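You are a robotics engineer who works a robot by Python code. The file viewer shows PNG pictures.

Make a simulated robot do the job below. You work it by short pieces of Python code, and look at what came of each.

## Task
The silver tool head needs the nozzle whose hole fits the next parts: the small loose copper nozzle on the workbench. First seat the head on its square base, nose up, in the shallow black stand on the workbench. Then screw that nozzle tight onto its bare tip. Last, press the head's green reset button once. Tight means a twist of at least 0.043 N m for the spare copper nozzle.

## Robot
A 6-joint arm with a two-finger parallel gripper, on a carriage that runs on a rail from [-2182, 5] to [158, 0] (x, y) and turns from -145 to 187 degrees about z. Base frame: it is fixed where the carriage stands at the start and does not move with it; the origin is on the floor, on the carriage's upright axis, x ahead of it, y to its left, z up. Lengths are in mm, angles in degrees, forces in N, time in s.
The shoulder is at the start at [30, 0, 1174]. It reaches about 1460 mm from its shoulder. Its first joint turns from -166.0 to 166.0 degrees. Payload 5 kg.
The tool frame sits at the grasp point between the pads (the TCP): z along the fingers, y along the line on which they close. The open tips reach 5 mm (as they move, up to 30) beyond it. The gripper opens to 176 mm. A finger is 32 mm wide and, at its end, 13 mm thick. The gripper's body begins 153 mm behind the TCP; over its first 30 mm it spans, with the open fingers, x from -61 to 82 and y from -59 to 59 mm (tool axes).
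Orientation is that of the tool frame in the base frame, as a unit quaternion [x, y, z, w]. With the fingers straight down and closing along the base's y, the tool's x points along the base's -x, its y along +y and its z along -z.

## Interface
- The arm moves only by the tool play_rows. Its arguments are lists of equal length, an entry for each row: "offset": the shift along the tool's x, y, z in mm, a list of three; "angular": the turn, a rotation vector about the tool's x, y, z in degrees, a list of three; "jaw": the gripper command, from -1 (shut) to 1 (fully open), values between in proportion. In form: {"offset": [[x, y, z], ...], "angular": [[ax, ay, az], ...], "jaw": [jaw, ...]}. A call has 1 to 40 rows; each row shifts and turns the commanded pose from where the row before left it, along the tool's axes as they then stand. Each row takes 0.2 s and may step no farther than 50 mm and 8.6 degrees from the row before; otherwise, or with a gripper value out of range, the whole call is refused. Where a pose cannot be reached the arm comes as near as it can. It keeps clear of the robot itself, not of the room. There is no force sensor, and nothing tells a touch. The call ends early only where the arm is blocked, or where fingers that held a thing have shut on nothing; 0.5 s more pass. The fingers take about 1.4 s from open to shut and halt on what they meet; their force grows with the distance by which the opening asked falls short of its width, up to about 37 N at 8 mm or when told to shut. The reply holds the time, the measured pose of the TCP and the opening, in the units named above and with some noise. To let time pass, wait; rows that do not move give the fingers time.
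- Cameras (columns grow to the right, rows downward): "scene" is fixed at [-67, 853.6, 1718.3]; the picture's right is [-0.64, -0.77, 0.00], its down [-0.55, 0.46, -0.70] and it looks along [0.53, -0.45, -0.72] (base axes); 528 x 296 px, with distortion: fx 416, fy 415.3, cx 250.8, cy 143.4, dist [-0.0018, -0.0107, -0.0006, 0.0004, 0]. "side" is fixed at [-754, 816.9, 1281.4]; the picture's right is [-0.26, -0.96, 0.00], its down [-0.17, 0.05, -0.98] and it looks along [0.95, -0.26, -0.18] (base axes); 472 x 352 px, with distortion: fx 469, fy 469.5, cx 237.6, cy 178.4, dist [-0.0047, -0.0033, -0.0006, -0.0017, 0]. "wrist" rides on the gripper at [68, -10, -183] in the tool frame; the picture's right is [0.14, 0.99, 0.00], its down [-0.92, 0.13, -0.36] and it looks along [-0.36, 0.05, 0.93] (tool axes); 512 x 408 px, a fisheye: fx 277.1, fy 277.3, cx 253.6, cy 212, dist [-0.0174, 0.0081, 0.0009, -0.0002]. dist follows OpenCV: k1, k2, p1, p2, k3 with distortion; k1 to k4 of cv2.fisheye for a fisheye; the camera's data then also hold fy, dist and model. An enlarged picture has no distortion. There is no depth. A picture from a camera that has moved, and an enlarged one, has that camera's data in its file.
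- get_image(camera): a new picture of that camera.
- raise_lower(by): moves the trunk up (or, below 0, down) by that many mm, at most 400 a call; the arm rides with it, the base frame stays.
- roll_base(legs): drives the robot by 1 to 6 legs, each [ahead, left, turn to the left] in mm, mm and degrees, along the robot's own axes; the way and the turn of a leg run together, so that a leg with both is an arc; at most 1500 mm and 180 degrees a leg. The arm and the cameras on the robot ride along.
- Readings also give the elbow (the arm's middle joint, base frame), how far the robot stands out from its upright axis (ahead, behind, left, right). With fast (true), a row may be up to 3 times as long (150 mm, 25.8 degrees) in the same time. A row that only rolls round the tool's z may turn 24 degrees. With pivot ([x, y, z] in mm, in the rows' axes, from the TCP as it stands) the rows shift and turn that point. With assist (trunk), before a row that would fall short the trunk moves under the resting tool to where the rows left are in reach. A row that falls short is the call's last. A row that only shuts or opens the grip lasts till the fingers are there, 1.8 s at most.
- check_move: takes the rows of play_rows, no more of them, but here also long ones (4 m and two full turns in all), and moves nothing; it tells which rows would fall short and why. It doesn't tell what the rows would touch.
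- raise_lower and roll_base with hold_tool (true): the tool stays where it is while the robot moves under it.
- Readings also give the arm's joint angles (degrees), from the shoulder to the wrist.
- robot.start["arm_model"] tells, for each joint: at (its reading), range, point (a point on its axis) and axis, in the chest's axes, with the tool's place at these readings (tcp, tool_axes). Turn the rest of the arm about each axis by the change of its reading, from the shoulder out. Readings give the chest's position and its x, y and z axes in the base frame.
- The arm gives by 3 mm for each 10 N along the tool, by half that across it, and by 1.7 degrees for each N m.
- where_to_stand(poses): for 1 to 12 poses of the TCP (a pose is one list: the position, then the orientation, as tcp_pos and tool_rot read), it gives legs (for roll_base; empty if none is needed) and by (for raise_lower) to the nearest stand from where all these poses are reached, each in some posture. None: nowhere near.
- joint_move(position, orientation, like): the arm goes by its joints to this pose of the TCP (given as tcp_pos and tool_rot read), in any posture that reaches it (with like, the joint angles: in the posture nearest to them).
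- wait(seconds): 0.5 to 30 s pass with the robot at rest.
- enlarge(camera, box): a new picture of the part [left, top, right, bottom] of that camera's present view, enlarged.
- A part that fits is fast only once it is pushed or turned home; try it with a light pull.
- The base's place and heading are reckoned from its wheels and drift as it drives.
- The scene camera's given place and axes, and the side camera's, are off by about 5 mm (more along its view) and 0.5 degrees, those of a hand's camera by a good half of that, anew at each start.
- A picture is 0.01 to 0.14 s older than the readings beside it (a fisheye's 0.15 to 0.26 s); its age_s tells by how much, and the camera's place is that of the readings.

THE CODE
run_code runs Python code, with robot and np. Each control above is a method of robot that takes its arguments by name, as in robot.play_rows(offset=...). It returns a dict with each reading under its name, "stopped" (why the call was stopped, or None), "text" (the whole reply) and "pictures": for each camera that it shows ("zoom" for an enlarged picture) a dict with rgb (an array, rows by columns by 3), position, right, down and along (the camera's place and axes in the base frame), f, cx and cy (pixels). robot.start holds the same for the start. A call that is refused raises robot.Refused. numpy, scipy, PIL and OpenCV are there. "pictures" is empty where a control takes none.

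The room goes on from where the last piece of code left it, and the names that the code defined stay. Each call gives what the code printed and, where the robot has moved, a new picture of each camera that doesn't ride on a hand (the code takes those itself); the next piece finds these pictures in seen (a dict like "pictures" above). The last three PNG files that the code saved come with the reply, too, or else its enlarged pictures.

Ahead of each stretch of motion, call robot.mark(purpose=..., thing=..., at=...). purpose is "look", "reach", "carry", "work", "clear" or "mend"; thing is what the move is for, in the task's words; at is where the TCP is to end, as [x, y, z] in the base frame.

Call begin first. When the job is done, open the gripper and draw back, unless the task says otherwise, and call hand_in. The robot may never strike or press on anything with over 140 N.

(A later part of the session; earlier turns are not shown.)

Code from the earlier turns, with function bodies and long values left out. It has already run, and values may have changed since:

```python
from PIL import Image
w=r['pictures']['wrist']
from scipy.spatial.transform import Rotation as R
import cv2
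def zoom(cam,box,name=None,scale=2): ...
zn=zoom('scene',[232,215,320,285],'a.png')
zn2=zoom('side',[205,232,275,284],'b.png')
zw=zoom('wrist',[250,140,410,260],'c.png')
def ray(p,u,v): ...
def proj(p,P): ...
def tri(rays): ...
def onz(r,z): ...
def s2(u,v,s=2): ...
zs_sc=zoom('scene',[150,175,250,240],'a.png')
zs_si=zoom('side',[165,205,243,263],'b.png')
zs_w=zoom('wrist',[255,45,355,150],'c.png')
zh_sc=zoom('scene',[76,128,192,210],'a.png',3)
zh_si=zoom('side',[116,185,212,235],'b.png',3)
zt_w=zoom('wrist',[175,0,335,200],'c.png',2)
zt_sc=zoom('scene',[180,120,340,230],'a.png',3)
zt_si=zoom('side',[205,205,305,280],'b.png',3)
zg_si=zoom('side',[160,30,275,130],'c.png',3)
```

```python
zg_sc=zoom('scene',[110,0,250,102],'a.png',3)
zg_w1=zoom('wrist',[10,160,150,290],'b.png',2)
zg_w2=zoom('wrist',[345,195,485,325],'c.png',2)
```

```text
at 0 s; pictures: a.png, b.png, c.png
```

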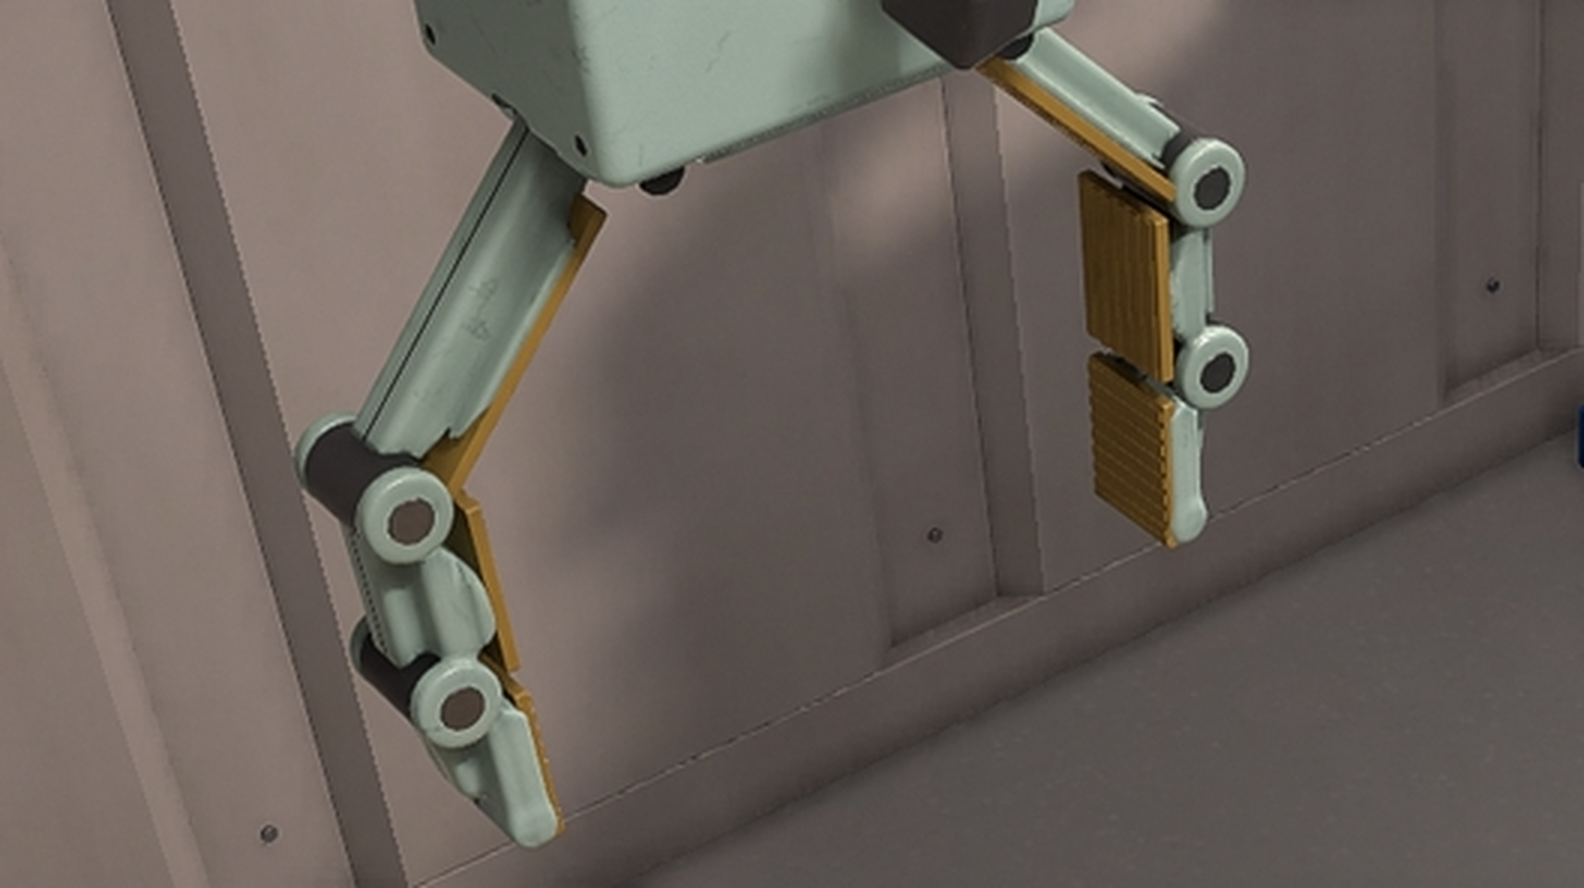

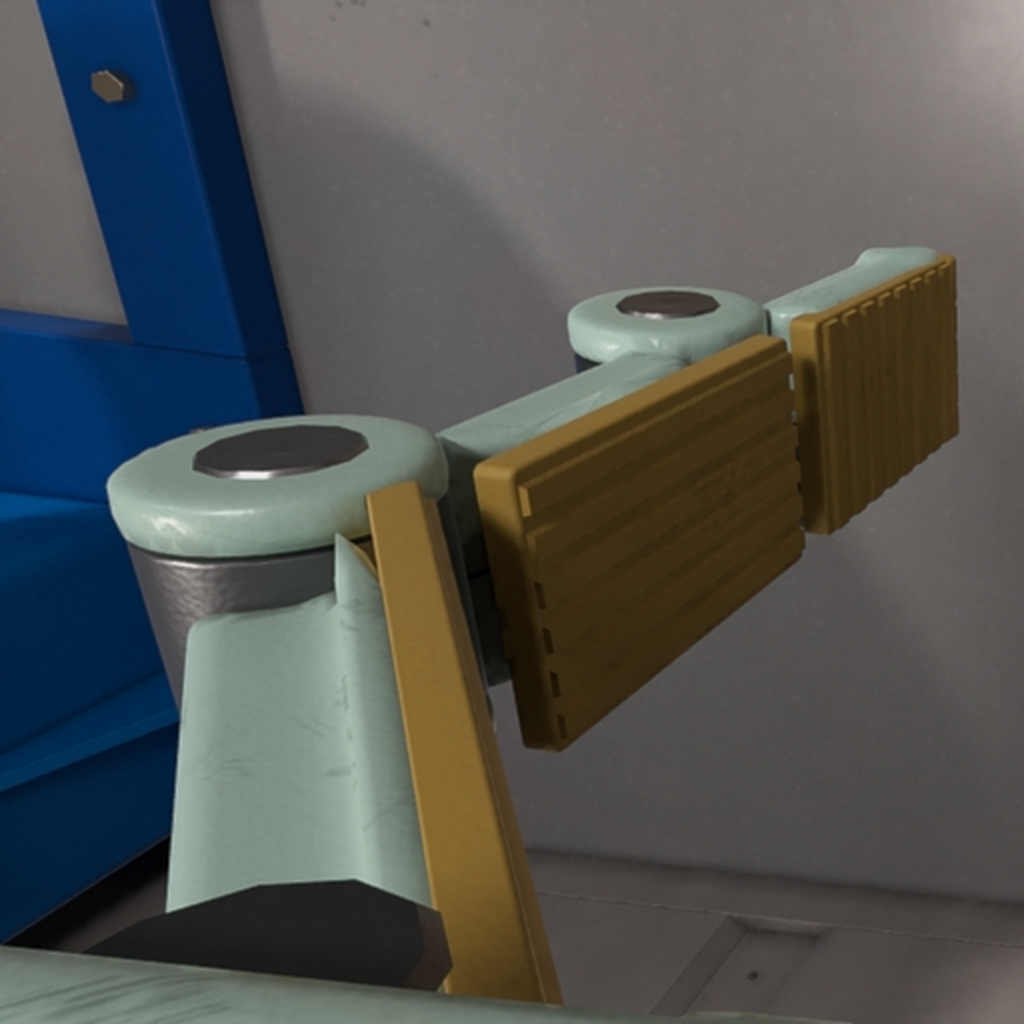

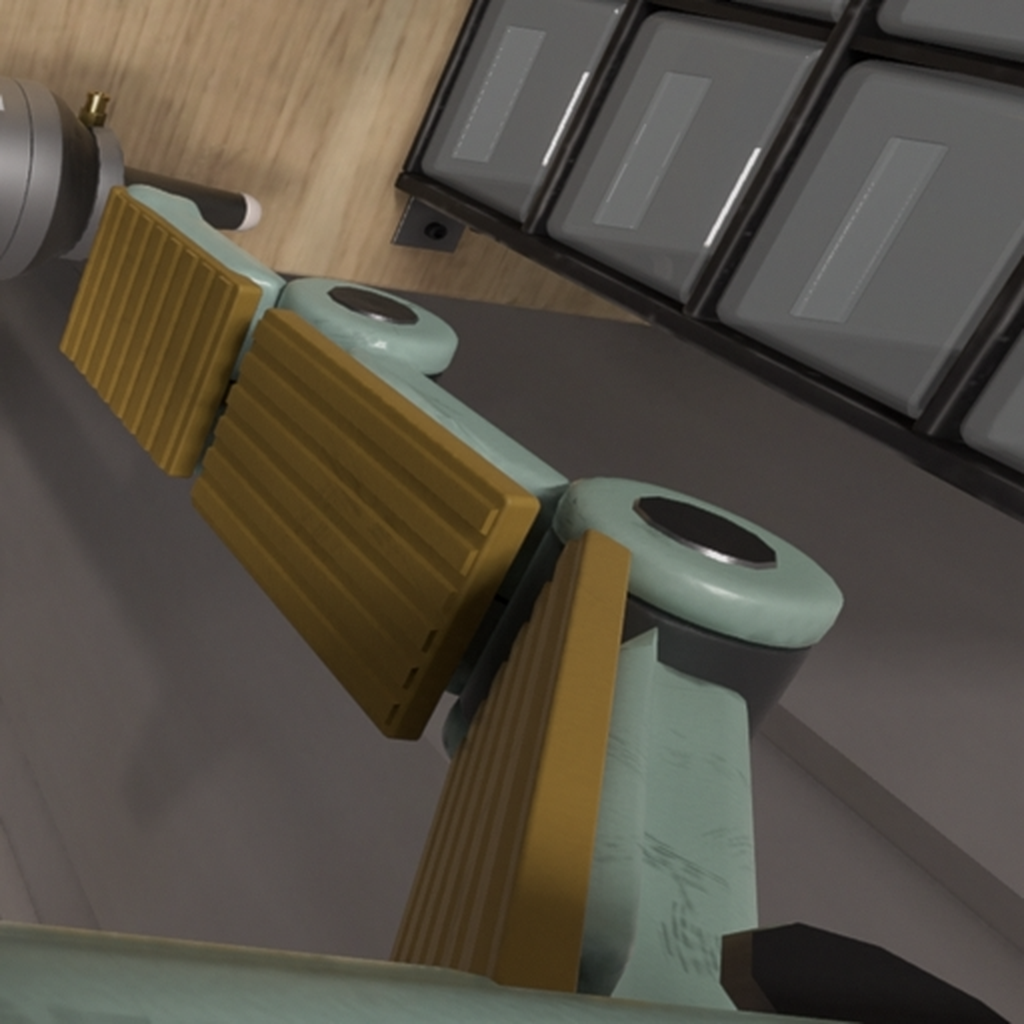

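```python
from scipy.optimize import least_squares
np.set_printoptions(precision=2,suppress=True)
poses={'p0':(np.array(robot.start['tcp_pos'],float),R.from_quat(robot.start['tool_rot']))}
OBS=[]
def ob(cam,pic,s,pose,sig=1.5,**pts):
    for n,(u,v) in pts.items():
        OBS.append(dict(cam=cam,pic={a:b for a,b in pic.items() if a!='rgb'},uv=np.array(s2(u,v,s)),sig=sig/s,name=n,pose=pose))
ob('scene',zs_sc,2,'p0',scrA=(685,459),scrB=(371,113))
ob('side',zs_si,2,'p0',scrA=(506,449),T_s2=(838,287),T_s5=(79,497))
ob('wrist',zs_w,2,'p0',scrA=(524,204),scrB=(378,935),T_s5=(891,415))
ob('scene',zn,2,'p0',noz=(536,384)); ob('side',zn2,2,'p0',noz=(462,351))
ob('scene',zt_sc,3,'p0',2,T_s1=(415,141),T_s2=(481,416),T_s3=(797,446),T_s4=(844,524))
ob('side',zt_si,3,'p0',2,T_s1=(530,172),T_s2=(416,332),T_s3=(853,410),T_s4=(864,464))
ob('wrist',zt_w,2,'p0',T_s1=(277,950),T_s2=(429,712),T_s3=(281,493),T_s4=(310,402))
ob('scene',zh_sc,3,'p0',2,btn0=(999,216),brass0=(656,714),hs1=(1024,117),hs2=(1180,283),hs3=(1224,479))
ob('side',zh_si,3,'p0',2,btn0=(1026,294),brass0=(465,603),hs1=(1117,301),hs2=(1178,379),hs3=(1184,713))
ob('wrist',zw,2,'p0',2,btn0=(289,557),brass0=(677,436),hs1=(175,644),hs2=(221,413))
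# gripper (open) points: knuckles P (tool +y) and M (tool -y)
ob('side',zg_si,3,'p0',1.5,G_k1P=(327,642),G_k2P=(336,831),G_k1M=(1098,643),G_k2M=(1092,824))
ob('scene',zg_sc,3,'p0',1.5,G_k1P=(410,521),G_k2P=(461,708),G_k1M=(1212,188),G_k2M=(1217,371))
ob('wrist',zg_w1,2,'p0',2.5,G_k1M=(281,448),G_k2M=(668,302))
ob('wrist',zg_w2,2,'p0',2.5,G_k1P=(706,529),G_k2P=(373,303))
ob('wrist',zg_w1,2,'p0',4,G_tFM=(956,257),G_tBM=(958,432))
ob('wrist',zg_w2,2,'p0',4,G_tFP=(113,187),G_tBP=(60,347))
ob('side',zg_si,3,'p0',3,G_tFP=(405,1001),G_tFM=(1031,990),G_tBM=(998,983))
ob('scene',zg_sc,3,'p0',3,G_tFM=(1169,547),G_tBM=(1095,492))
def cam_corr(pic,c):
    A=np.array([pic['right'],pic['down'],pic['along']],float).T
    A2=A@R.from_rotvec(np.radians(c[3:6])).as_matrix()
    q=dict(pic); q['position']=np.array(pic['position'],float)+A@c[:3]
    q['right'],q['down'],q['along']=A2.T
    return q
def gpt(n,g):
    s=1 if n[-1]=='P' else -1
    k=n[2:-1]
    if k=='k1': return np.array([g[0],s*g[1],g[2]])
    if k=='k2': return np.array([g[3],s*g[4],g[5]])
    if k=='tF': return np.array([g[6],s*g[7],g[8]])
    if k=='tB': return np.array([-g[6],s*g[7],g[8]])
EXTRA=[]
def bundle(verbose=True):
    global CAL,PTS,TZ,GP,PE
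    names=sorted({o['name'] for o in OBS if not o['name'].startswith('G_')})
    pn=sorted(poses)
    init=[]
    for n in names:
        os_=[o for o in OBS if o['name']==n]
        rs=[]
        for o in os_:
            a,d=ray(o['pic'],*o['uv'])
            if n.startswith('H_'):
                p,Rr=poses[o['pose']]; a=Rr.inv().apply(a-p); d=Rr.inv().apply(d)
            rs.append((a,d))
        init.append(tri(rs)[0])
    g0=np.array([18,103,-88,18,101,-38,16,88,5.])
    x0=np.concatenate([np.zeros(18),g0,[880],np.zeros(6*len(pn)),np.ravel(init)])
    def unpack(x):
        C={'scene':x[0:6],'side':x[6:12],'wrist':x[12:18]}
        E={p:x[28+6*i:34+6*i] for i,p in enumerate(pn)}
        k=28+6*len(pn)
        return C,x[18:27],x[27],E,{n:x[k+3*i:k+3*i+3] for i,n in enumerate(names)}
    def res(x,det=False):
        C,g,tz,E,P=unpack(x); r=[];D=[]
        for o in OBS:
            q=cam_corr(o['pic'],C[o['cam']]); n=o['name']
            p,Rr=poses[o['pose']]; e=E[o['pose']]; Re=R.from_rotvec(np.radians(e[3:]))
            if n[:2] in('G_','H_'):
                l=gpt(n,g) if n[0]=='G' else P[n]
                X=p+Rr.apply(l) if o['cam']=='wrist' else p+e[:3]+(Re*Rr).apply(l)
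            else:
                X=P[n]
                if o['cam']=='wrist': X=p+Re.inv().apply(X-p-e[:3])
            d=(proj(q,X)-o['uv'])/o['sig']; r+=list(d); D.append((o['cam'],o['pose'],n,d))
        for c,s in(('scene',1),('side',1),('wrist',0.55)):
            r+=list(C[c]/(s*np.array([3.5,3.5,6,0.4,0.4,0.4])))
        r+=[(g[6]-16)/0.7,(g[7]-88)/0.5,(g[8]-5)/0.8]
        for p in pn: r+=list(E[p]/np.array([.4,.4,.4,.08,.08,.08]))
        for n in names:
            if n.startswith('T_'): r.append((P[n][2]-tz)/0.15)
        r.append((P['scrA'][2]-P['scrB'][2])/0.2)
        for f in EXTRA: r+=list(f(P))
        return D if det else np.array(r)
    s=least_squares(res,x0,loss='soft_l1',f_scale=2,x_scale='jac')
    CAL,GP,TZ,PE,PTS=unpack(s.x)
    cov=np.linalg.pinv(s.jac.T@s.jac); sd=unpack(np.sqrt(np.diag(cov)))
    if verbose:
        print('cost',s.cost,len(s.fun)); 
        for c in CAL: print(c,CAL[c],sd[0][c])
        print('g',GP,'tz',TZ,sd[2]); print(PE)
        for n in names: print(n,PTS[n],sd[4][n])
        for d in res(s.x,True):
            if np.abs(d[3]).max()>2: print('big',d)
bundle()
```

```text
cost 7.707158465791622 147
scene [-1.12  1.26 -0.47  0.26 -0.64  0.18] [1.82 1.92 2.95 0.11 0.11 0.09]
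side [-1.08  1.36  2.09 -0.06  0.29 -0.02] [2.29 2.28 4.4  0.09 0.1  0.08]
wrist [ 1.47 -0.83 -0.48  0.11  0.2  -0.32] [0.48 0.62 0.99 0.14 0.12 0.06]
g [ 17.35 106.69 -89.84  17.43 105.34 -40.37  15.79  88.14   4.86] tz 880.8987444097238 1.4826059390766535
{'p0': array([-0.01, -0.03,  0.03, -0.  ,  0.01,  0.02])}
T_s1 [658.44 407.09 880.89] [1.31 0.87 1.49]
T_s2 [540.39 466.21 880.9 ] [1.11 0.71 1.49]
T_s3 [464.   395.13 880.91] [1.08 0.83 1.49]
T_s4 [429.81 404.55 880.9 ] [1.1  0.82 1.49]
T_s5 [430.33 667.09 880.91] [1.17 0.86 1.48]
brass0 [608.34 712.18 922.04] [1.11 0.92 1.49]
btn0 [648.29 592.01 969.59] [1.07 0.69 1.38]
hs1 [683.3  566.87 959.15] [1.18 0.69 1.43]
hs2 [613.17 566.82 957.92] [1.01 0.66 1.39]
hs3 [614.37 566.21 886.72] [1.44 0.78 1.62]
noz [246.96 533.89 899.75] [1.43 0.8  1.49]
scrA [405.81 577.42 891.63] [1.1  0.69 1.46]
scrB [553.27 577.34 891.58] [1.03 0.71 1.47]
at 0 s; pictures: none, as the robot has not moved
```

```python
def C(cam,pic): return cam_corr(pic,CAL[cam])
def rr(cam,pic,u,v,s=2): return ray(C(cam,pic),*s2(u,v,s))
def onp(r,p0,n):
    o,d=r; n=np.array(n,float); return o+d*((np.array(p0)-o)@n)/(d@n)
X=[648.5,0,0]
print('side silhouettes on plane x=648.5')
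for n,(u,v) in dict(tip_top=(54,549),tip_bot=(56,606),cer_top=(85,538),cer_bot=(85,618),cone_top=(373,495),cone_bot=(377,624),col_top=(430,415),col_bot=(440,695),cylF_top=(555,347),cylF_bot=(575,745),cylB_top=(1150,309),cylB_bot=(1175,703)).items():
    print(n,onp(rr('side',zh_si,u,v,3),X,[1,0,0]))
print('tip',tri([rr('side',zh_si,55,577,3),rr('scene',zh_sc,241,781,3),rr('wrist',zw,887,591)]))
# cylinder silhouettes: distance of rays to the axis
sil=[rr('side',zh_si,615,343,3),rr('side',zh_si,638,742,3),rr('scene',zh_sc,628,372,3),rr('scene',zh_sc,806,681,3),rr('wrist',zw,570,416),rr('wrist',zw,525,675),
     rr('side',zh_si,1130,310,3),rr('side',zh_si,968,718,3),rr('scene',zh_sc,1064,530,3),rr('scene',zh_sc,1030,158,3),rr('wrist',zw,349,384),rr('wrist',zw,304,645),rr('wrist',zw,200,634)]
def f(x):
    a=np.array([x[0],560,x[1]]); d=np.array([x[2],1,x[3]]); 
    return [abs((o-a)@np.cross(d,e))/np.linalg.norm(np.cross(d,e))-x[4] for o,e in sil]
s=least_squares(f,[648,923,0,0,39]); print(np.round(s.x,4).tolist(),s.fun)
# base plate
print('plate top near corner',tri([rr('side',zh_si,1262,349,3),rr('scene',zh_sc,1250,243,3),rr('wrist',zw,166,390)]))
print('plate bottom near corner',onz(rr('scene',zh_sc,1295,472,3),TZ),onz(rr('scene',zh_sc,1254,495,3),TZ),onz(rr('wrist',zw,145,331),TZ))
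print('plate far top',tri([rr('side',zh_si,1186,271,3),rr('scene',zh_sc,1070,62,3),rr('wrist',zw,117,660)]))
# stand
print('floor corner far(-y)',tri([rr('scene',zs_sc,563,103),rr('side',zs_si,590,291),rr('wrist',zs_w,210,776)]))
for z in (885,887):
  print(z,[onz(rr('wrist',zs_w,*p),z) for p in [(210,776),(598,836),(700,400),(283,340)]])
for z in (897,901):
  print(z,[onz(rr('wrist',zs_w,*p),z) for p in [(135,833),(655,914),(800,322),(226,224)]])
print('rim corner',tri([rr('scene',zs_sc,820,283),rr('side',zs_si,744,366)]),tri([rr('scene',zs_sc,461,521),rr('side',zs_si,229,407)]))
print('rim inner corner',tri([rr('scene',zs_sc,468,472),rr('side',zs_si,262,379)]))
# tray
print('tray',tri([rr('scene',zn,425,72),rr('side',zn2,545,186),rr('wrist',zt_w,566,145)]),tri([rr('scene',zn,222,225),rr('side',zn2,172,217),rr('wrist',zt_w,760,180)]),tri([rr('scene',zn,505,529),rr('side',zn2,315,436)]),tri([rr('scene',zn,717,355),rr('side',zn2,742,392)]))
print('cabinet bottom corner',onz(rr('wrist',zg_w2,398,183),TZ))
print(onz(rr('wrist',w,840,412),TZ),onz(rr('wrist',w,904,66),TZ))
print('bench edge',onz(rr('wrist',zt_w,237,999),TZ),onz(rr('wrist',zw,1000,678),TZ))
```

```text
side silhouettes on plane x=648.5
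tip_top [648.5  790.46 928.52]
tip_bot [648.5  790.58 916.67]
cer_top [648.5  784.3  930.39]
cer_bot [648.5  785.   913.77]
cone_top [648.5  726.96 935.53]
cone_bot [648.5  727.12 908.37]
col_top [648.5  714.96 951.53]
col_bot [648.5  714.95 892.43]
cylF_top [648.5  689.33 964.21]
cylF_bot [648.5  687.86 879.71]
cylB_top [648.5  566.03 964.95]
cylB_bot [648.5  562.04 879.3 ]
tip (array([647.58, 791.12, 923.91]), [1.11, 0.84, 0.86])
[649.2715, 922.426, -0.0038, -0.0045, 41.0489] [ 0.25 -0.06 -0.24  0.14 -0.27 -0.    0.35  0.34 -0.21 -0.42  0.   -0.34
  0.46]
plate top near corner (array([607.66, 550.1 , 964.48]), [0.25, 0.22, 0.3])
plate bottom near corner [609.92 549.43 880.9 ] [610.12 561.12 880.9 ] [608.07 550.63 880.9 ]
plate far top (array([688.88, 550.45, 963.49]), [0.45, 0.57, 0.37])
floor corner far(-y) (array([524.3 , 532.78, 889.08]), [0.98, 0.93, 0.55])
885 [array([524.9 , 533.26, 885.  ]), array([524.79, 624.23, 885.  ]), array([434.33, 624.4 , 885.  ]), array([436.2 , 533.53, 885.  ])]
887 [array([524.86, 533.11, 887.  ]), array([524.75, 623.7 , 887.  ]), array([434.66, 623.87, 887.  ]), array([436.52, 533.37, 887.  ])]
897 [array([539.06, 517.72, 897.  ]), array([539.23, 638.06, 897.  ]), array([419.32, 638.05, 897.  ]), array([419.32, 517.23, 897.  ])]
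901 [array([538.86, 517.54, 901.  ]), array([539.03, 636.87, 901.  ]), array([420.12, 636.86, 901.  ]), array([420.12, 517.05, 901.  ])]
rim corner (array([421.67, 520.52, 900.9 ]), [0.35, 0.35]) (array([421.58, 634.9 , 901.4 ]), [0.33, 0.33])
rim inner corner (array([430.72, 626.19, 904.18]), [0.26, 0.26])
tray (array([338.3 , 492.43, 895.97]), [0.22, 0.57, 0.4]) (array([337.56, 564.72, 895.99]), [1.1, 1.07, 0.71]) (array([223.85, 565.57, 896.27]), [0.56, 0.56]) (array([224.55, 490.78, 896.07]), [0.28, 0.28])
cabinet bottom corner [637.08 877.47 880.9 ]
[636.76 878.97 880.9 ] [242.38 878.39 880.9 ]
bench edge [685.82 389.24 880.9 ] [685.81 871.28 880.9 ]
at 0 s; pictures: none, as the robot has not moved
```

```python
zn3=zoom('scene',[262,252,292,274],'a.png',2)
zn4=zoom('side',[0,0,280,300],'b.png',3)
Image.fromarray(robot.start['pictures']['side']['rgb']).resize((1416,1056),Image.LANCZOS).save('c.png')
```

```text
at 0 s; pictures: a.png, b.png, c.png
```

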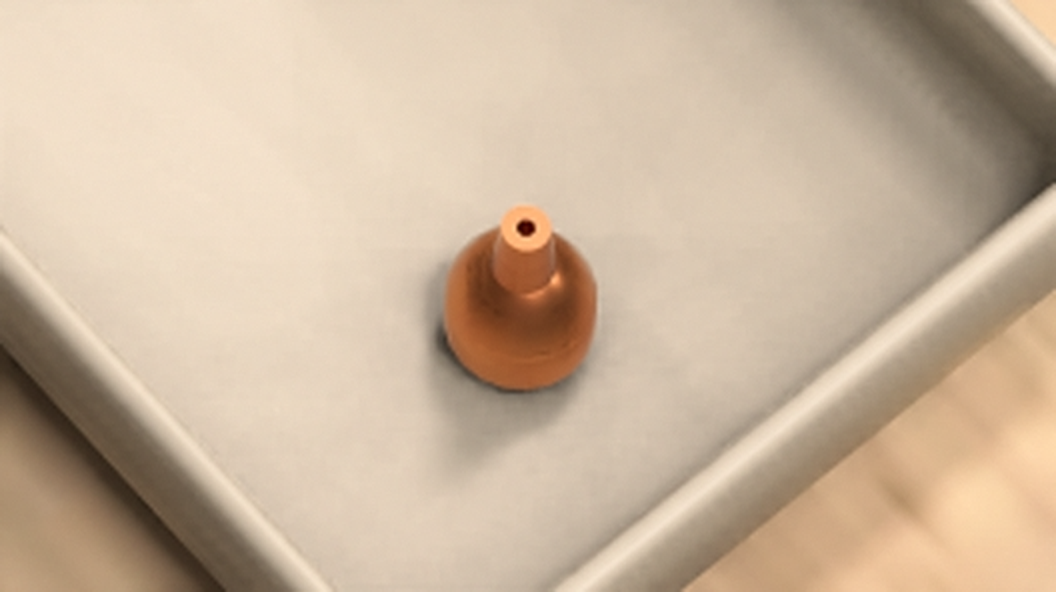

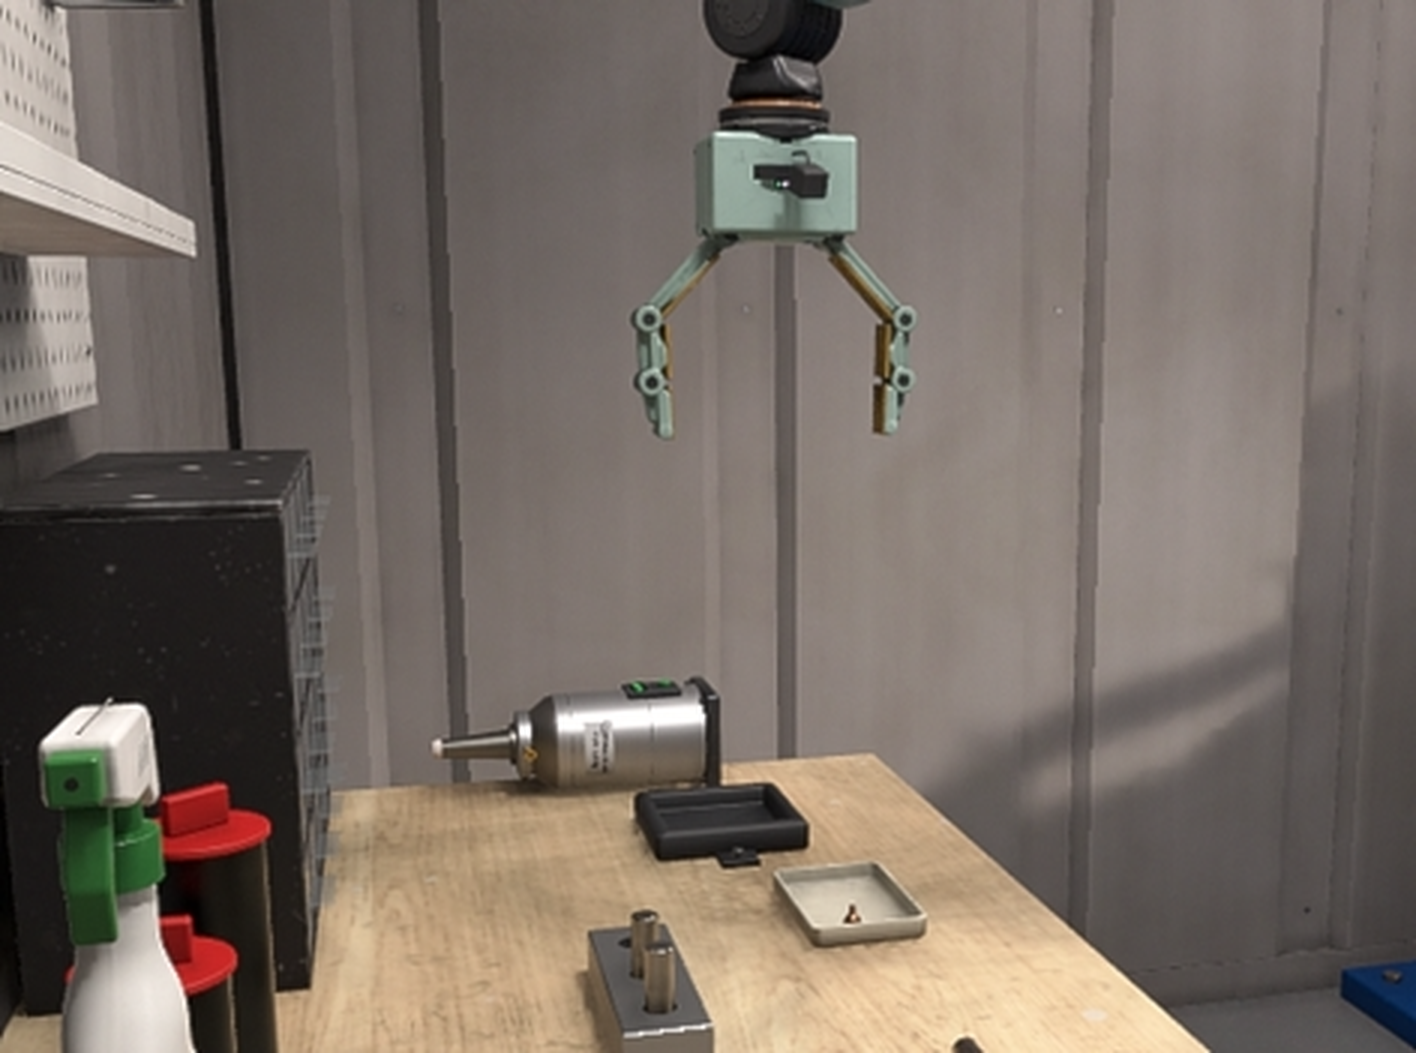

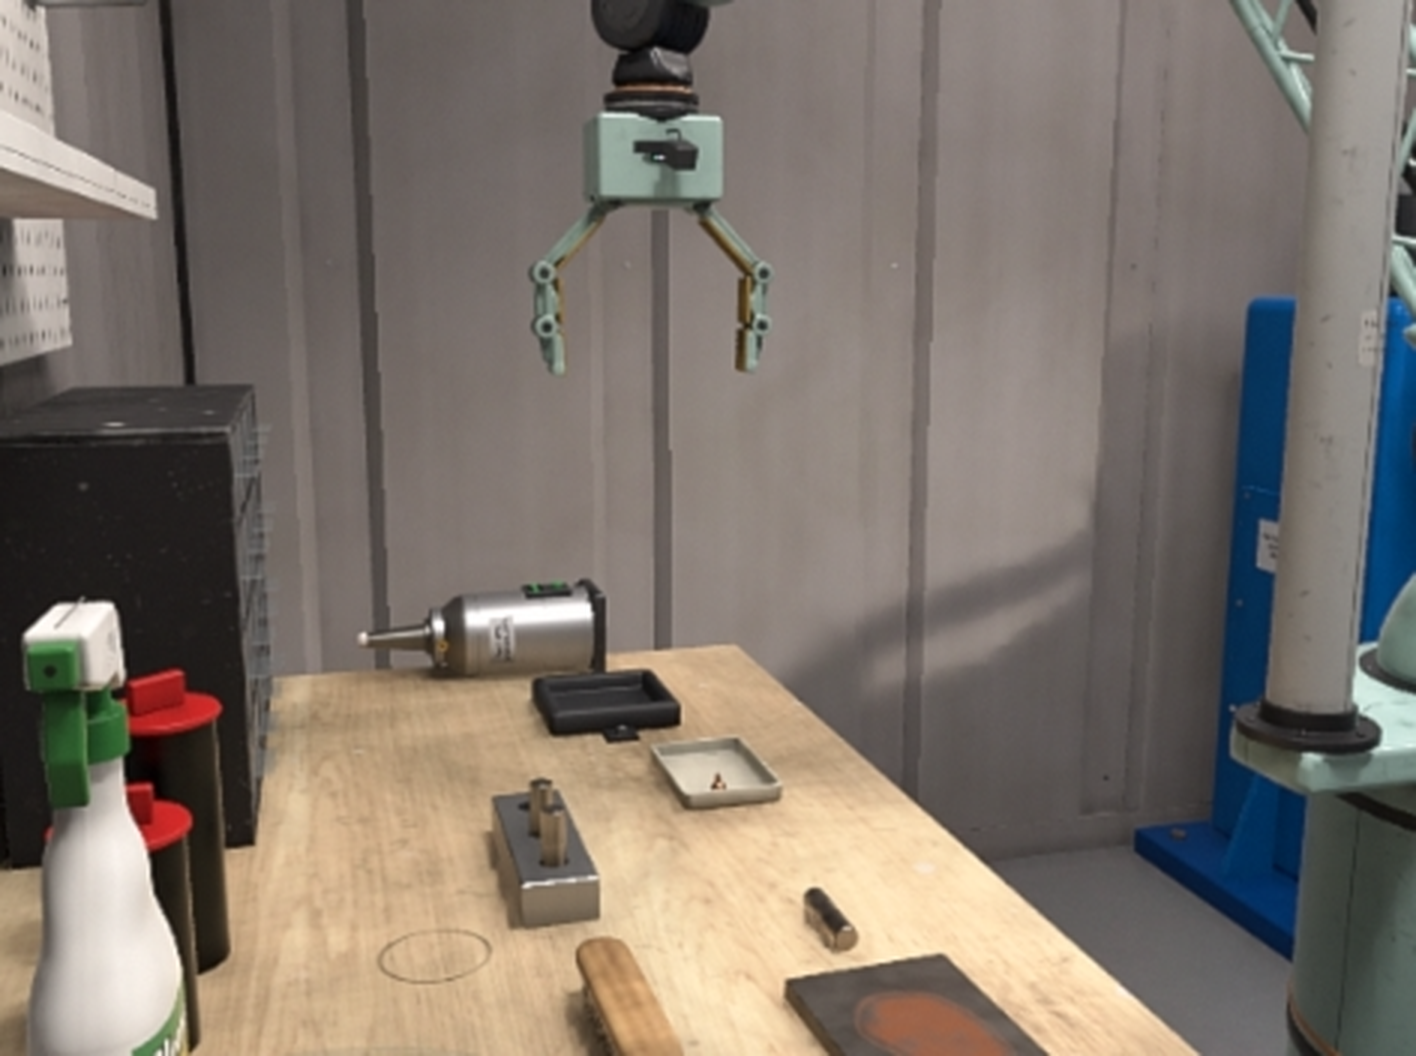

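```python
AM=robot.start['arm_model']; CH=np.array(robot.start['chest position'],float)
q0=np.array(AM['at']); PT=np.array(AM['point']); AX=np.array(AM['axis']); RNG=np.array(AM['range'])
def fk(q,ch=None,allp=False):
    Rm=np.eye(3); t=np.zeros(3); ps=[]
    for i in range(7):
        ps.append(Rm@PT[i]+t)
        if np.linalg.norm(AX[i])<.1: continue
        Ri=R.from_rotvec(AX[i]/np.linalg.norm(AX[i])*np.radians(q[i]-q0[i])).as_matrix()
        t=Rm@(PT[i]-Ri@PT[i])+t; Rm=Rm@Ri
    c=CH if ch is None else ch
    out=(Rm@np.array(AM['tcp'])+t+c, R.from_matrix(Rm@np.array(AM['tool_axes']).T))
    return out+(np.array(ps)+c,) if allp else out
def ik(p,Rt,qi):
    idx=[0,1,3,4,5,6]
    def f(x):
        q=np.zeros(7); q[idx]=x; a,b=fk(q)
        return np.concatenate([a-p,300*(b*Rt.inv()).as_rotvec()])
    s=least_squares(f,np.array(qi)[idx]); q=np.zeros(7); q[idx]=s.x; return q,s.cost
def ori(z,x):
    z=np.array(z,float); z/=np.linalg.norm(z); x=np.array(x,float); x-=z*(x@z); x/=np.linalg.norm(x)
    return R.from_matrix(np.array([x,np.cross(z,x),z]).T)
def track(way,q,n=10,show=True):
    qs=[]
    for (pa,Ra),(pb,Rb) in zip(way[:-1],way[1:]):
        rv=(Ra.inv()*Rb).as_rotvec()
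        for t in np.linspace(0,1,n+1)[1:]:
            q,c=ik(np.array(pa)*(1-t)+np.array(pb)*t,Ra*R.from_rotvec(rv*t),q); qs.append(q)
        if show: print('  ',np.array(pb),q,round(c,3))
    qs=np.array(qs)
    if show: print('   min',qs.min(0),'max',qs.max(0))
    return q
P0,R0=poses['p0']
RX=R.from_euler('x',90,degrees=True)
for sgn in (1,-1):
  for a in (0,20,30,40):
    ar=np.radians(a); Rg=ori([0,-np.sin(ar),-np.cos(ar)],[0,sgn,0])
    print(sgn,a)
    track([(P0,R0),([649,633,928],Rg),([649,633,1020],Rg),([479.5,571,1020],RX*Rg),([479.5,571,973],RX*Rg)],q0)
# nozzle shape
N=PTS['noz']
c=C('side',zn2); nrm=N-c['position']; nrm[2]=0
for n,(u,v) in dict(tl=(451,351),tr=(474,351),nl=(447,384),nr=(477,384),dl=(427,412),dr=(497,412),dome=(438,391)).items():
    p=onp(rr('side',zn2,u,v),N,nrm); print(n,p,np.linalg.norm((p-N)[:2]))
c=C('scene',zn3); print(proj(c,N)*2+.5,[ (z,proj(c,[N[0],N[1],z])*2+.5) for z in (894,890,887,885,883)], 'px/mm',2*c['f']/((N-c['position'])@c['along']))
```

```text
1 0
   [649 633 928] [-45.67  49.41   0.    85.86   0.01  44.74 135.67] 0.0
   [ 649  633 1020] [-45.67  44.47   0.    83.52   0.    52.01 135.67] 0.0
   [ 479.5  571.  1020. ] [-27.96  57.26   0.   135.75 117.35  96.07 -11.53] 0.0
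   [479.5 571.  973. ] [-27.96  62.27   0.   133.83 117.02  97.48 -14.3 ] 0.0
   min [-45.67  28.43   0.    83.52   0.    27.1  -14.3 ] max [-27.96  62.27   0.   135.75 118.82  97.48 135.67]
1 20
   [649 633 928] [-50.37  57.01   0.    70.4  -13.53  68.8  147.09] 0.0
   [ 649  633 1020] [-50.37  52.53   0.    68.19 -13.03  75.32 145.48] 0.0
   [ 479.5  571.  1020. ] [-29.92  44.65   0.   137.18 120.49  70.94  -1.68] 0.0
   [479.5 571.  973. ] [-29.92  49.86   0.   136.47 121.73  73.26  -5.72] 0.0
   min [-50.37  28.49   0.    68.19 -14.11  25.21  -5.72] max [-29.92  57.01   0.   137.18 121.73  75.32 147.09]
1 30
   [649 633 928] [-52.27  62.06   0.    61.61 -18.02  81.32 149.  ] 0.0
   [ 649  633 1020] [-52.27  57.66   0.    59.69 -17.83  87.33 147.05] 0.0
   [ 479.5  571.  1020. ] [-32.21  39.06   0.   135.81 119.54  57.38   5.15] 0.0
   [479.5 571.  973. ] [-32.21  44.15   0.   135.68 122.14  59.92   0.17] 0.0
   min [-52.27  28.53   0.    59.69 -19.09  24.3    0.17] max [-32.21  62.06   0.   135.83 122.14  87.33 149.  ]
1 40
   [649 633 928] [-53.86  67.9    0.    51.89 -22.33  94.01 149.14] 0.0
   [ 649  633 1020] [-53.86  63.46   0.    50.5  -22.59  99.4  146.9 ] 0.0
   [ 479.5  571.  1020. ] [-35.15  34.59   0.   133.16 115.2   43.82  14.52] 0.0
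   [479.5 571.  973. ] [-35.15  39.4    0.   133.54 119.81  46.21   8.01] 0.0
   min [-53.97  28.58   0.    50.5  -23.48  23.43   8.01] max [-35.15  67.9    0.   133.54 119.81  99.4  149.14]
-1 0
   [649 633 928] [-45.66  49.4    0.    85.88   0.01  44.72 -44.34] 0.0
   [ 649  633 1020] [-45.66  44.46   0.    83.54   0.    52.   -44.33] 0.0
   [ 479.5  571.  1020. ] [ -27.96   57.28    0.    135.74  117.35   96.07 -191.53] 0.0
   [479.5 571.  973. ] [ -27.96   62.29    0.    133.83  117.02   97.49 -194.3 ] 0.0
   min [ -45.66   28.43    0.     83.54    0.     27.09 -194.3 ] max [-27.96  62.29   0.   135.74 118.82  97.49  33.71]
-1 20
   [649 633 928] [-50.37  57.     0.    70.43 -13.53  68.79 -32.91] 0.0
   [ 649  633 1020] [-50.37  52.52   0.    68.21 -13.03  75.31 -34.53] 0.0
   [ 479.5  571.  1020. ] [ -29.91   44.66    0.    137.19  120.49   70.94 -181.69] 0.0
   [479.5 571.  973. ] [ -29.91   49.87    0.    136.47  121.73   73.27 -185.74] 0.0
   min [ -50.37   29.44    0.     68.21  -13.53   25.2  -185.74] max [-29.91  57.     0.   137.19 121.73  75.31  34.08]
-1 30
   [649 633 928] [-52.27  62.04   0.    61.63 -18.03  81.31 -31.  ] 0.0
   [ 649  633 1020] [-52.27  57.64   0.    59.71 -17.83  87.32 -32.96] 0.0
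   [ 479.5  571.  1020. ] [ -32.21   39.08    0.    135.82  119.54   57.39 -174.87] 0.0
   [479.5 571.  973. ] [ -32.21   44.16    0.    135.69  122.14   59.93 -179.85] 0.0
   min [ -52.27   29.95    0.     59.71  -18.03   24.3  -179.85] max [-32.21  62.04   0.   135.83 122.14  87.32  34.32]
-1 40
   [649 633 928] [-53.86  67.88   0.    51.92 -22.33  94.   -30.86] 0.0
   [ 649  633 1020] [-53.86  63.45   0.    50.53 -22.59  99.39 -33.1 ] 0.0
   [ 479.5  571.  1020. ] [ -35.15   34.6     0.    133.17  115.21   43.82 -165.51] 0.0
   [479.5 571.  973. ] [ -35.15   39.41    0.    133.54  119.81   46.22 -172.01] 0.0
   min [ -53.86   30.47    0.     50.53  -22.59   23.42 -172.01] max [-35.15  67.88   0.   133.54 119.81  99.39  34.6 ]
tl [247.5  535.77 899.82] 1.957832685977062
tr [246.41 531.95 899.83] 2.009912530192335
nl [247.68 536.42 893.84] 2.6394629485038905
nr [246.27 531.44 893.85] 2.5410214812219794
dl [248.62 539.74 888.74] 6.08900282668666
dr [245.32 528.1  888.77] 6.009030709699947
dome [248.11 537.92 892.56] 4.192190107949307
[525.36 224.27] [(894, array([522.9 , 259.75])), (890, array([521.2 , 284.26])), (887, array([519.93, 302.53])), (885, array([519.09, 314.67])), (883, array([518.25, 326.77]))] px/mm 12.446800138546687
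at 0 s; pictures: none, as the robot has not moved
```

```python
from scipy.spatial.transform import Slerp
cmdP=P0.copy(); cmdR=R0; cmdJ=1.0
def jaw(wd): return wd/88.0-1
def bez(pts):
    pts=[np.array(p,float) for p in pts]
    def f(t):
        q=pts
        while len(q)>1: q=[a*(1-t)+b*t for a,b in zip(q[:-1],q[1:])]
        return q[0]
    return f
def sm(t,a=0,b=1):
    t=np.clip((t-a)/(b-a),0,1); return t*t*(3-2*t)
def slerp(Ra,Rb,t): return Ra*R.from_rotvec((Ra.inv()*Rb).as_rotvec()*t)
def sample(fn,vmax=35,wmax=7,ramp=3,ramp_end=None,nmin=2):
    # fn(t)->(p,R,jaw); rows evenly timed with eased ends
    ramp_end=ramp if ramp_end is None else ramp_end
    ts=np.linspace(0,1,401); S=[fn(t) for t in ts]
    d=[max(np.linalg.norm(b[0]-a[0])/vmax,np.degrees((a[1].inv()*b[1]).magnitude())/wmax,1e-6) for a,b in zip(S[:-1],S[1:])]
    cum=np.concatenate([[0],np.cumsum(d)]); L=cum[-1]; n=nmin
    while True:
        v=np.array([min(1,(i+1)/(ramp+1),(n-i)/(ramp_end+1)) for i in range(n)])
        if v.sum()>=L: break
        n+=1
    return [fn(np.interp(s,cum,ts)) for s in np.cumsum(v)/v.sum()*L]
def rows(seq):
    p,Rr=cmdP,cmdR; o=[];a=[];j=[]
    for q,Rq,jj in seq:
        o.append([round(float(x),4) for x in Rr.inv().apply(q-p)]); a.append([round(float(x),4) for x in np.degrees((Rr.inv()*Rq).as_rotvec())]); j.append(float(np.clip(jj,-1,1))); p,Rr=q,Rq
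    return dict(offset=o,angular=a,jaw=j)
def check(seq):
    q=np.array(last['joint angles']); qs=[]
    for p,Rr,_ in seq: q,c=ik(p,Rr,q); qs.append(q)
    qs=np.array(qs); print(len(seq),'rows; q min',qs.min(0),'max',qs.max(0),'maxstep',np.abs(np.diff(qs,axis=0)).max(0))
    print(robot.check_move(**rows(seq[:40]))['text'])
LOG=[]
def play(seq):
    global cmdP,cmdR,cmdJ,last
    r=robot.play_rows(**rows(seq)); last=r
    cmdP,cmdR,cmdJ=np.array(seq[-1][0],float),seq[-1][1],seq[-1][2]
    LOG.append((cmdP.copy(),cmdR,r['tcp_pos'],r['tool_rot']))
    print('t',r['time_s'],'stopped',r['stopped'],'tcp',r['tcp_pos'],'err',np.array(r['tcp_pos'])-cmdP,'rot err(base)',np.degrees((R.from_quat(r['tool_rot'])*cmdR.inv()).as_rotvec()),'grip',r['grip_width'],'q',r['joint angles'],'chest',r['chest position'])
    if r['stopped']: print(r['text'])
    return r
last=robot.start
ar=np.radians(25); zg=np.array([0,-np.sin(ar),-np.cos(ar)]); Rg=ori(zg,[0,1,0])
G=np.array([648.9,630.5,922.2])-7*zg
pb=bez([P0,G-230*zg,G-150*zg,G])
seq=sample(lambda t:(pb(t),slerp(R0,Rg,sm(t,0,0.72)),1+(jaw(130)-1)*sm(t,0.1,0.6)),vmax=35,wmax=8,ramp=2,ramp_end=4)
print(G); check(seq)
for p,Rr,j in seq: print(p,round(np.degrees((Rr.inv()*Rg).magnitude()),1),round(j,2))
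```

```text
[648.9  633.46 928.54]
20 rows; q min [-53.35  27.14   0.    55.43 -15.83  58.07  42.93] max [-42.77  59.43   0.    94.8   -0.04  87.32 148.27] maxstep [1.81 2.83 0.   3.86 2.35 3.58 9.83]
every row is in reach
[ 587.78  515.1  1188.91] 92.6 1.0
[ 593.77  535.99 1183.35] 91.5 1.0
[ 602.8   566.97 1173.85] 87.4 1.0
[ 611.53  596.14 1162.92] 80.4 0.98
[ 618.    617.01 1153.21] 72.7 0.93
[ 623.03  632.58 1144.34] 65.0 0.87
[ 627.18  644.87 1135.77] 57.3 0.81
[ 630.73  654.81 1127.2 ] 49.6 0.75
[ 633.84  662.92 1118.4 ] 41.9 0.69
[ 636.61  669.47 1109.13] 34.2 0.63
[ 639.12  674.6  1099.07] 26.5 0.57
[ 641.42  678.33 1087.69] 18.8 0.52
[ 643.59  680.42 1073.91] 11.1 0.48
[ 645.82  679.8  1053.85] 3.5 0.48
[ 647.81  672.55 1021.51] 0.0 0.48
[648.63 661.01 989.93] 0.0 0.48
[648.85 650.35 965.22] 0.0 0.48
[648.89 641.97 946.85] 0.0 0.48
[648.9  636.3  934.64] 0.0 0.48
[648.9  633.46 928.54] 0.0 0.48
at 0 s; pictures: scene, side
```

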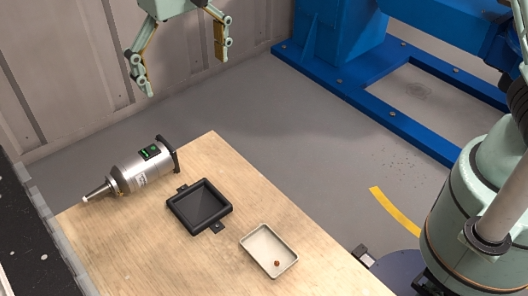

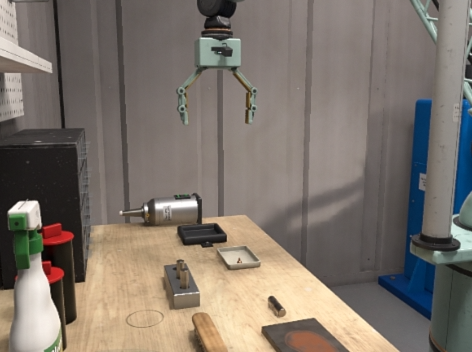

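```python
PG=G+np.array([0,8,95])
pb=bez([P0,PG+np.array([0,4,110]),PG])
seq=sample(lambda t:(pb(t),slerp(R0,Rg,sm(t,-0.15,1.0)/1-sm(0,-0.15,1.0)*(1-t)),1+(jaw(130)-1)*sm(t,0.1,0.8)),vmax=35,wmax=8,ramp=2,ramp_end=2)
robot.mark(purpose='reach',thing='silver tool head',at=G.tolist())
r=play(seq)
def snap(name):
    r=robot.get_image(camera='wrist'); p=r['pictures']['wrist']
    poses[name]=(np.array(last['tcp_pos'],float),R.from_quat(last['tool_rot']))
    return p
def save(p,name,s=2):
    im=Image.fromarray(p['rgb']); im.resize((im.width*s,im.height*s),Image.LANCZOS).save(name)
w1=snap('p1'); save(w1,'a.png')
print(poses['p1'][1].inv().apply(w1['position']-poses['p1'][0]))
```

```text
t 3.4 stopped None tcp [649.9, 642.2, 1024.1] err [1.   0.74 0.56] rot err(base) [ 0.09  0.06 -0.1 ] grip 131.4 q [-51.5, 55.5, 0.0, 62.2, -15.2, 82.7, 146.3] chest [0.1, -0.4, 1175.0]
[  67.35   -7.28 -181.65]
at 3 s; pictures: scene, side, a.png
```

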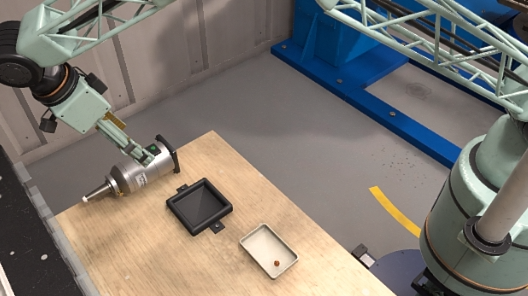

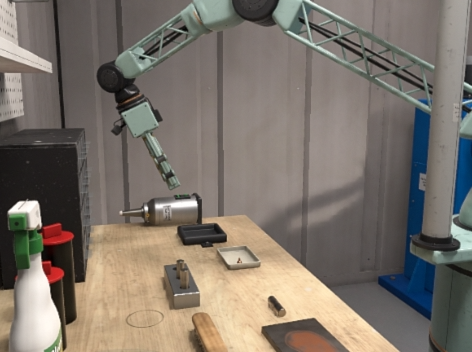

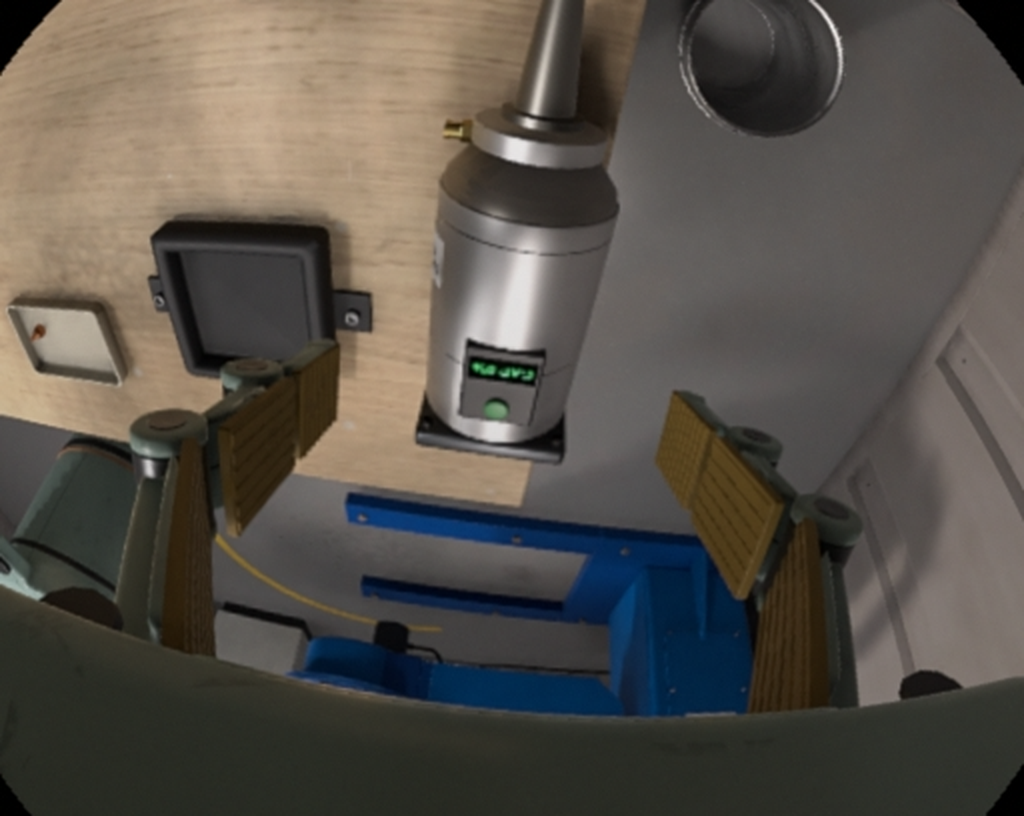

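```python
print(last['text'])
for i in range(3):
    r=robot.get_image(camera='wrist'); p=r['pictures']['wrist']; print(list(r.keys()),p['position'],np.round(p['along'],4).tolist())
r=robot.check_move(offset=[[0,0,0]],angular=[[0,0,0]],jaw=[cmdJ]); print({k:v for k,v in r.items() if k!='pictures'})
for nm,pp in (('p0',w),('p1',w1)):
    A=np.array([pp['right'],pp['down'],pp['along']]); print(np.round(poses[nm][1].inv().apply(A),4).tolist())
print(fk(np.array(last['joint angles']))[0])
z1a=zoom('wrist',[60,95,200,200],'a.png',2)
z1b=zoom('wrist',[195,160,300,265],'b.png',2)
z1c=zoom('side',[115,115,215,205],'c.png',3)
```

```text
time_s: 3.4
tcp_pos: [649.9, 642.2, 1024.1]
tool_rot: [0.691, 0.69, -0.153, 0.152]
grip_width: 131.4
joint angles: [-51.5, 55.5, 0.0, 62.2, -15.2, 82.7, 146.3]
elbow: [379.1, 440.1, 1505.6]
joints allow a turn about the tool's z of: [20.0, -310.0]
trunk travel left (down, up): [-141.0, 209.0]
robot x, y, heading: [0.4, -5.4, -0.1]
stands out: [747.0, 2413.0, 852.0, 247.0]
chest position: [0.1, -0.4, 1175.0]
chest axes: [[1.0, 0.0, 0.0001], [0.0, 1.0, 0.0], [-0.0001, 0.0, 1.0]]
['stopped', 'text', 'taken', 'pictures'] [ 643.   779.8 1160.5] [0.0464, -0.7179, -0.6946]
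['stopped', 'text', 'taken', 'pictures'] [ 643.   779.8 1160.5] [0.0464, -0.7179, -0.6946]
['stopped', 'text', 'taken', 'pictures'] [ 643.   779.8 1160.5] [0.0464, -0.7179, -0.6946]
{'stopped': None, 'text': 'every row is in reach', 'every row is in reach': ''}
[[0.1388, 0.9903, 0.0007], [-0.9232, 0.1297, -0.3619], [-0.3584, 0.0496, 0.9322]]
[[0.1376, 0.9906, 0.0015], [-0.9234, 0.1289, -0.3618], [-0.3585, 0.0484, 0.9323]]
[ 650.46  640.23 1025.19]
at 3 s; pictures: scene, side, a.png, b.png, c.png
```

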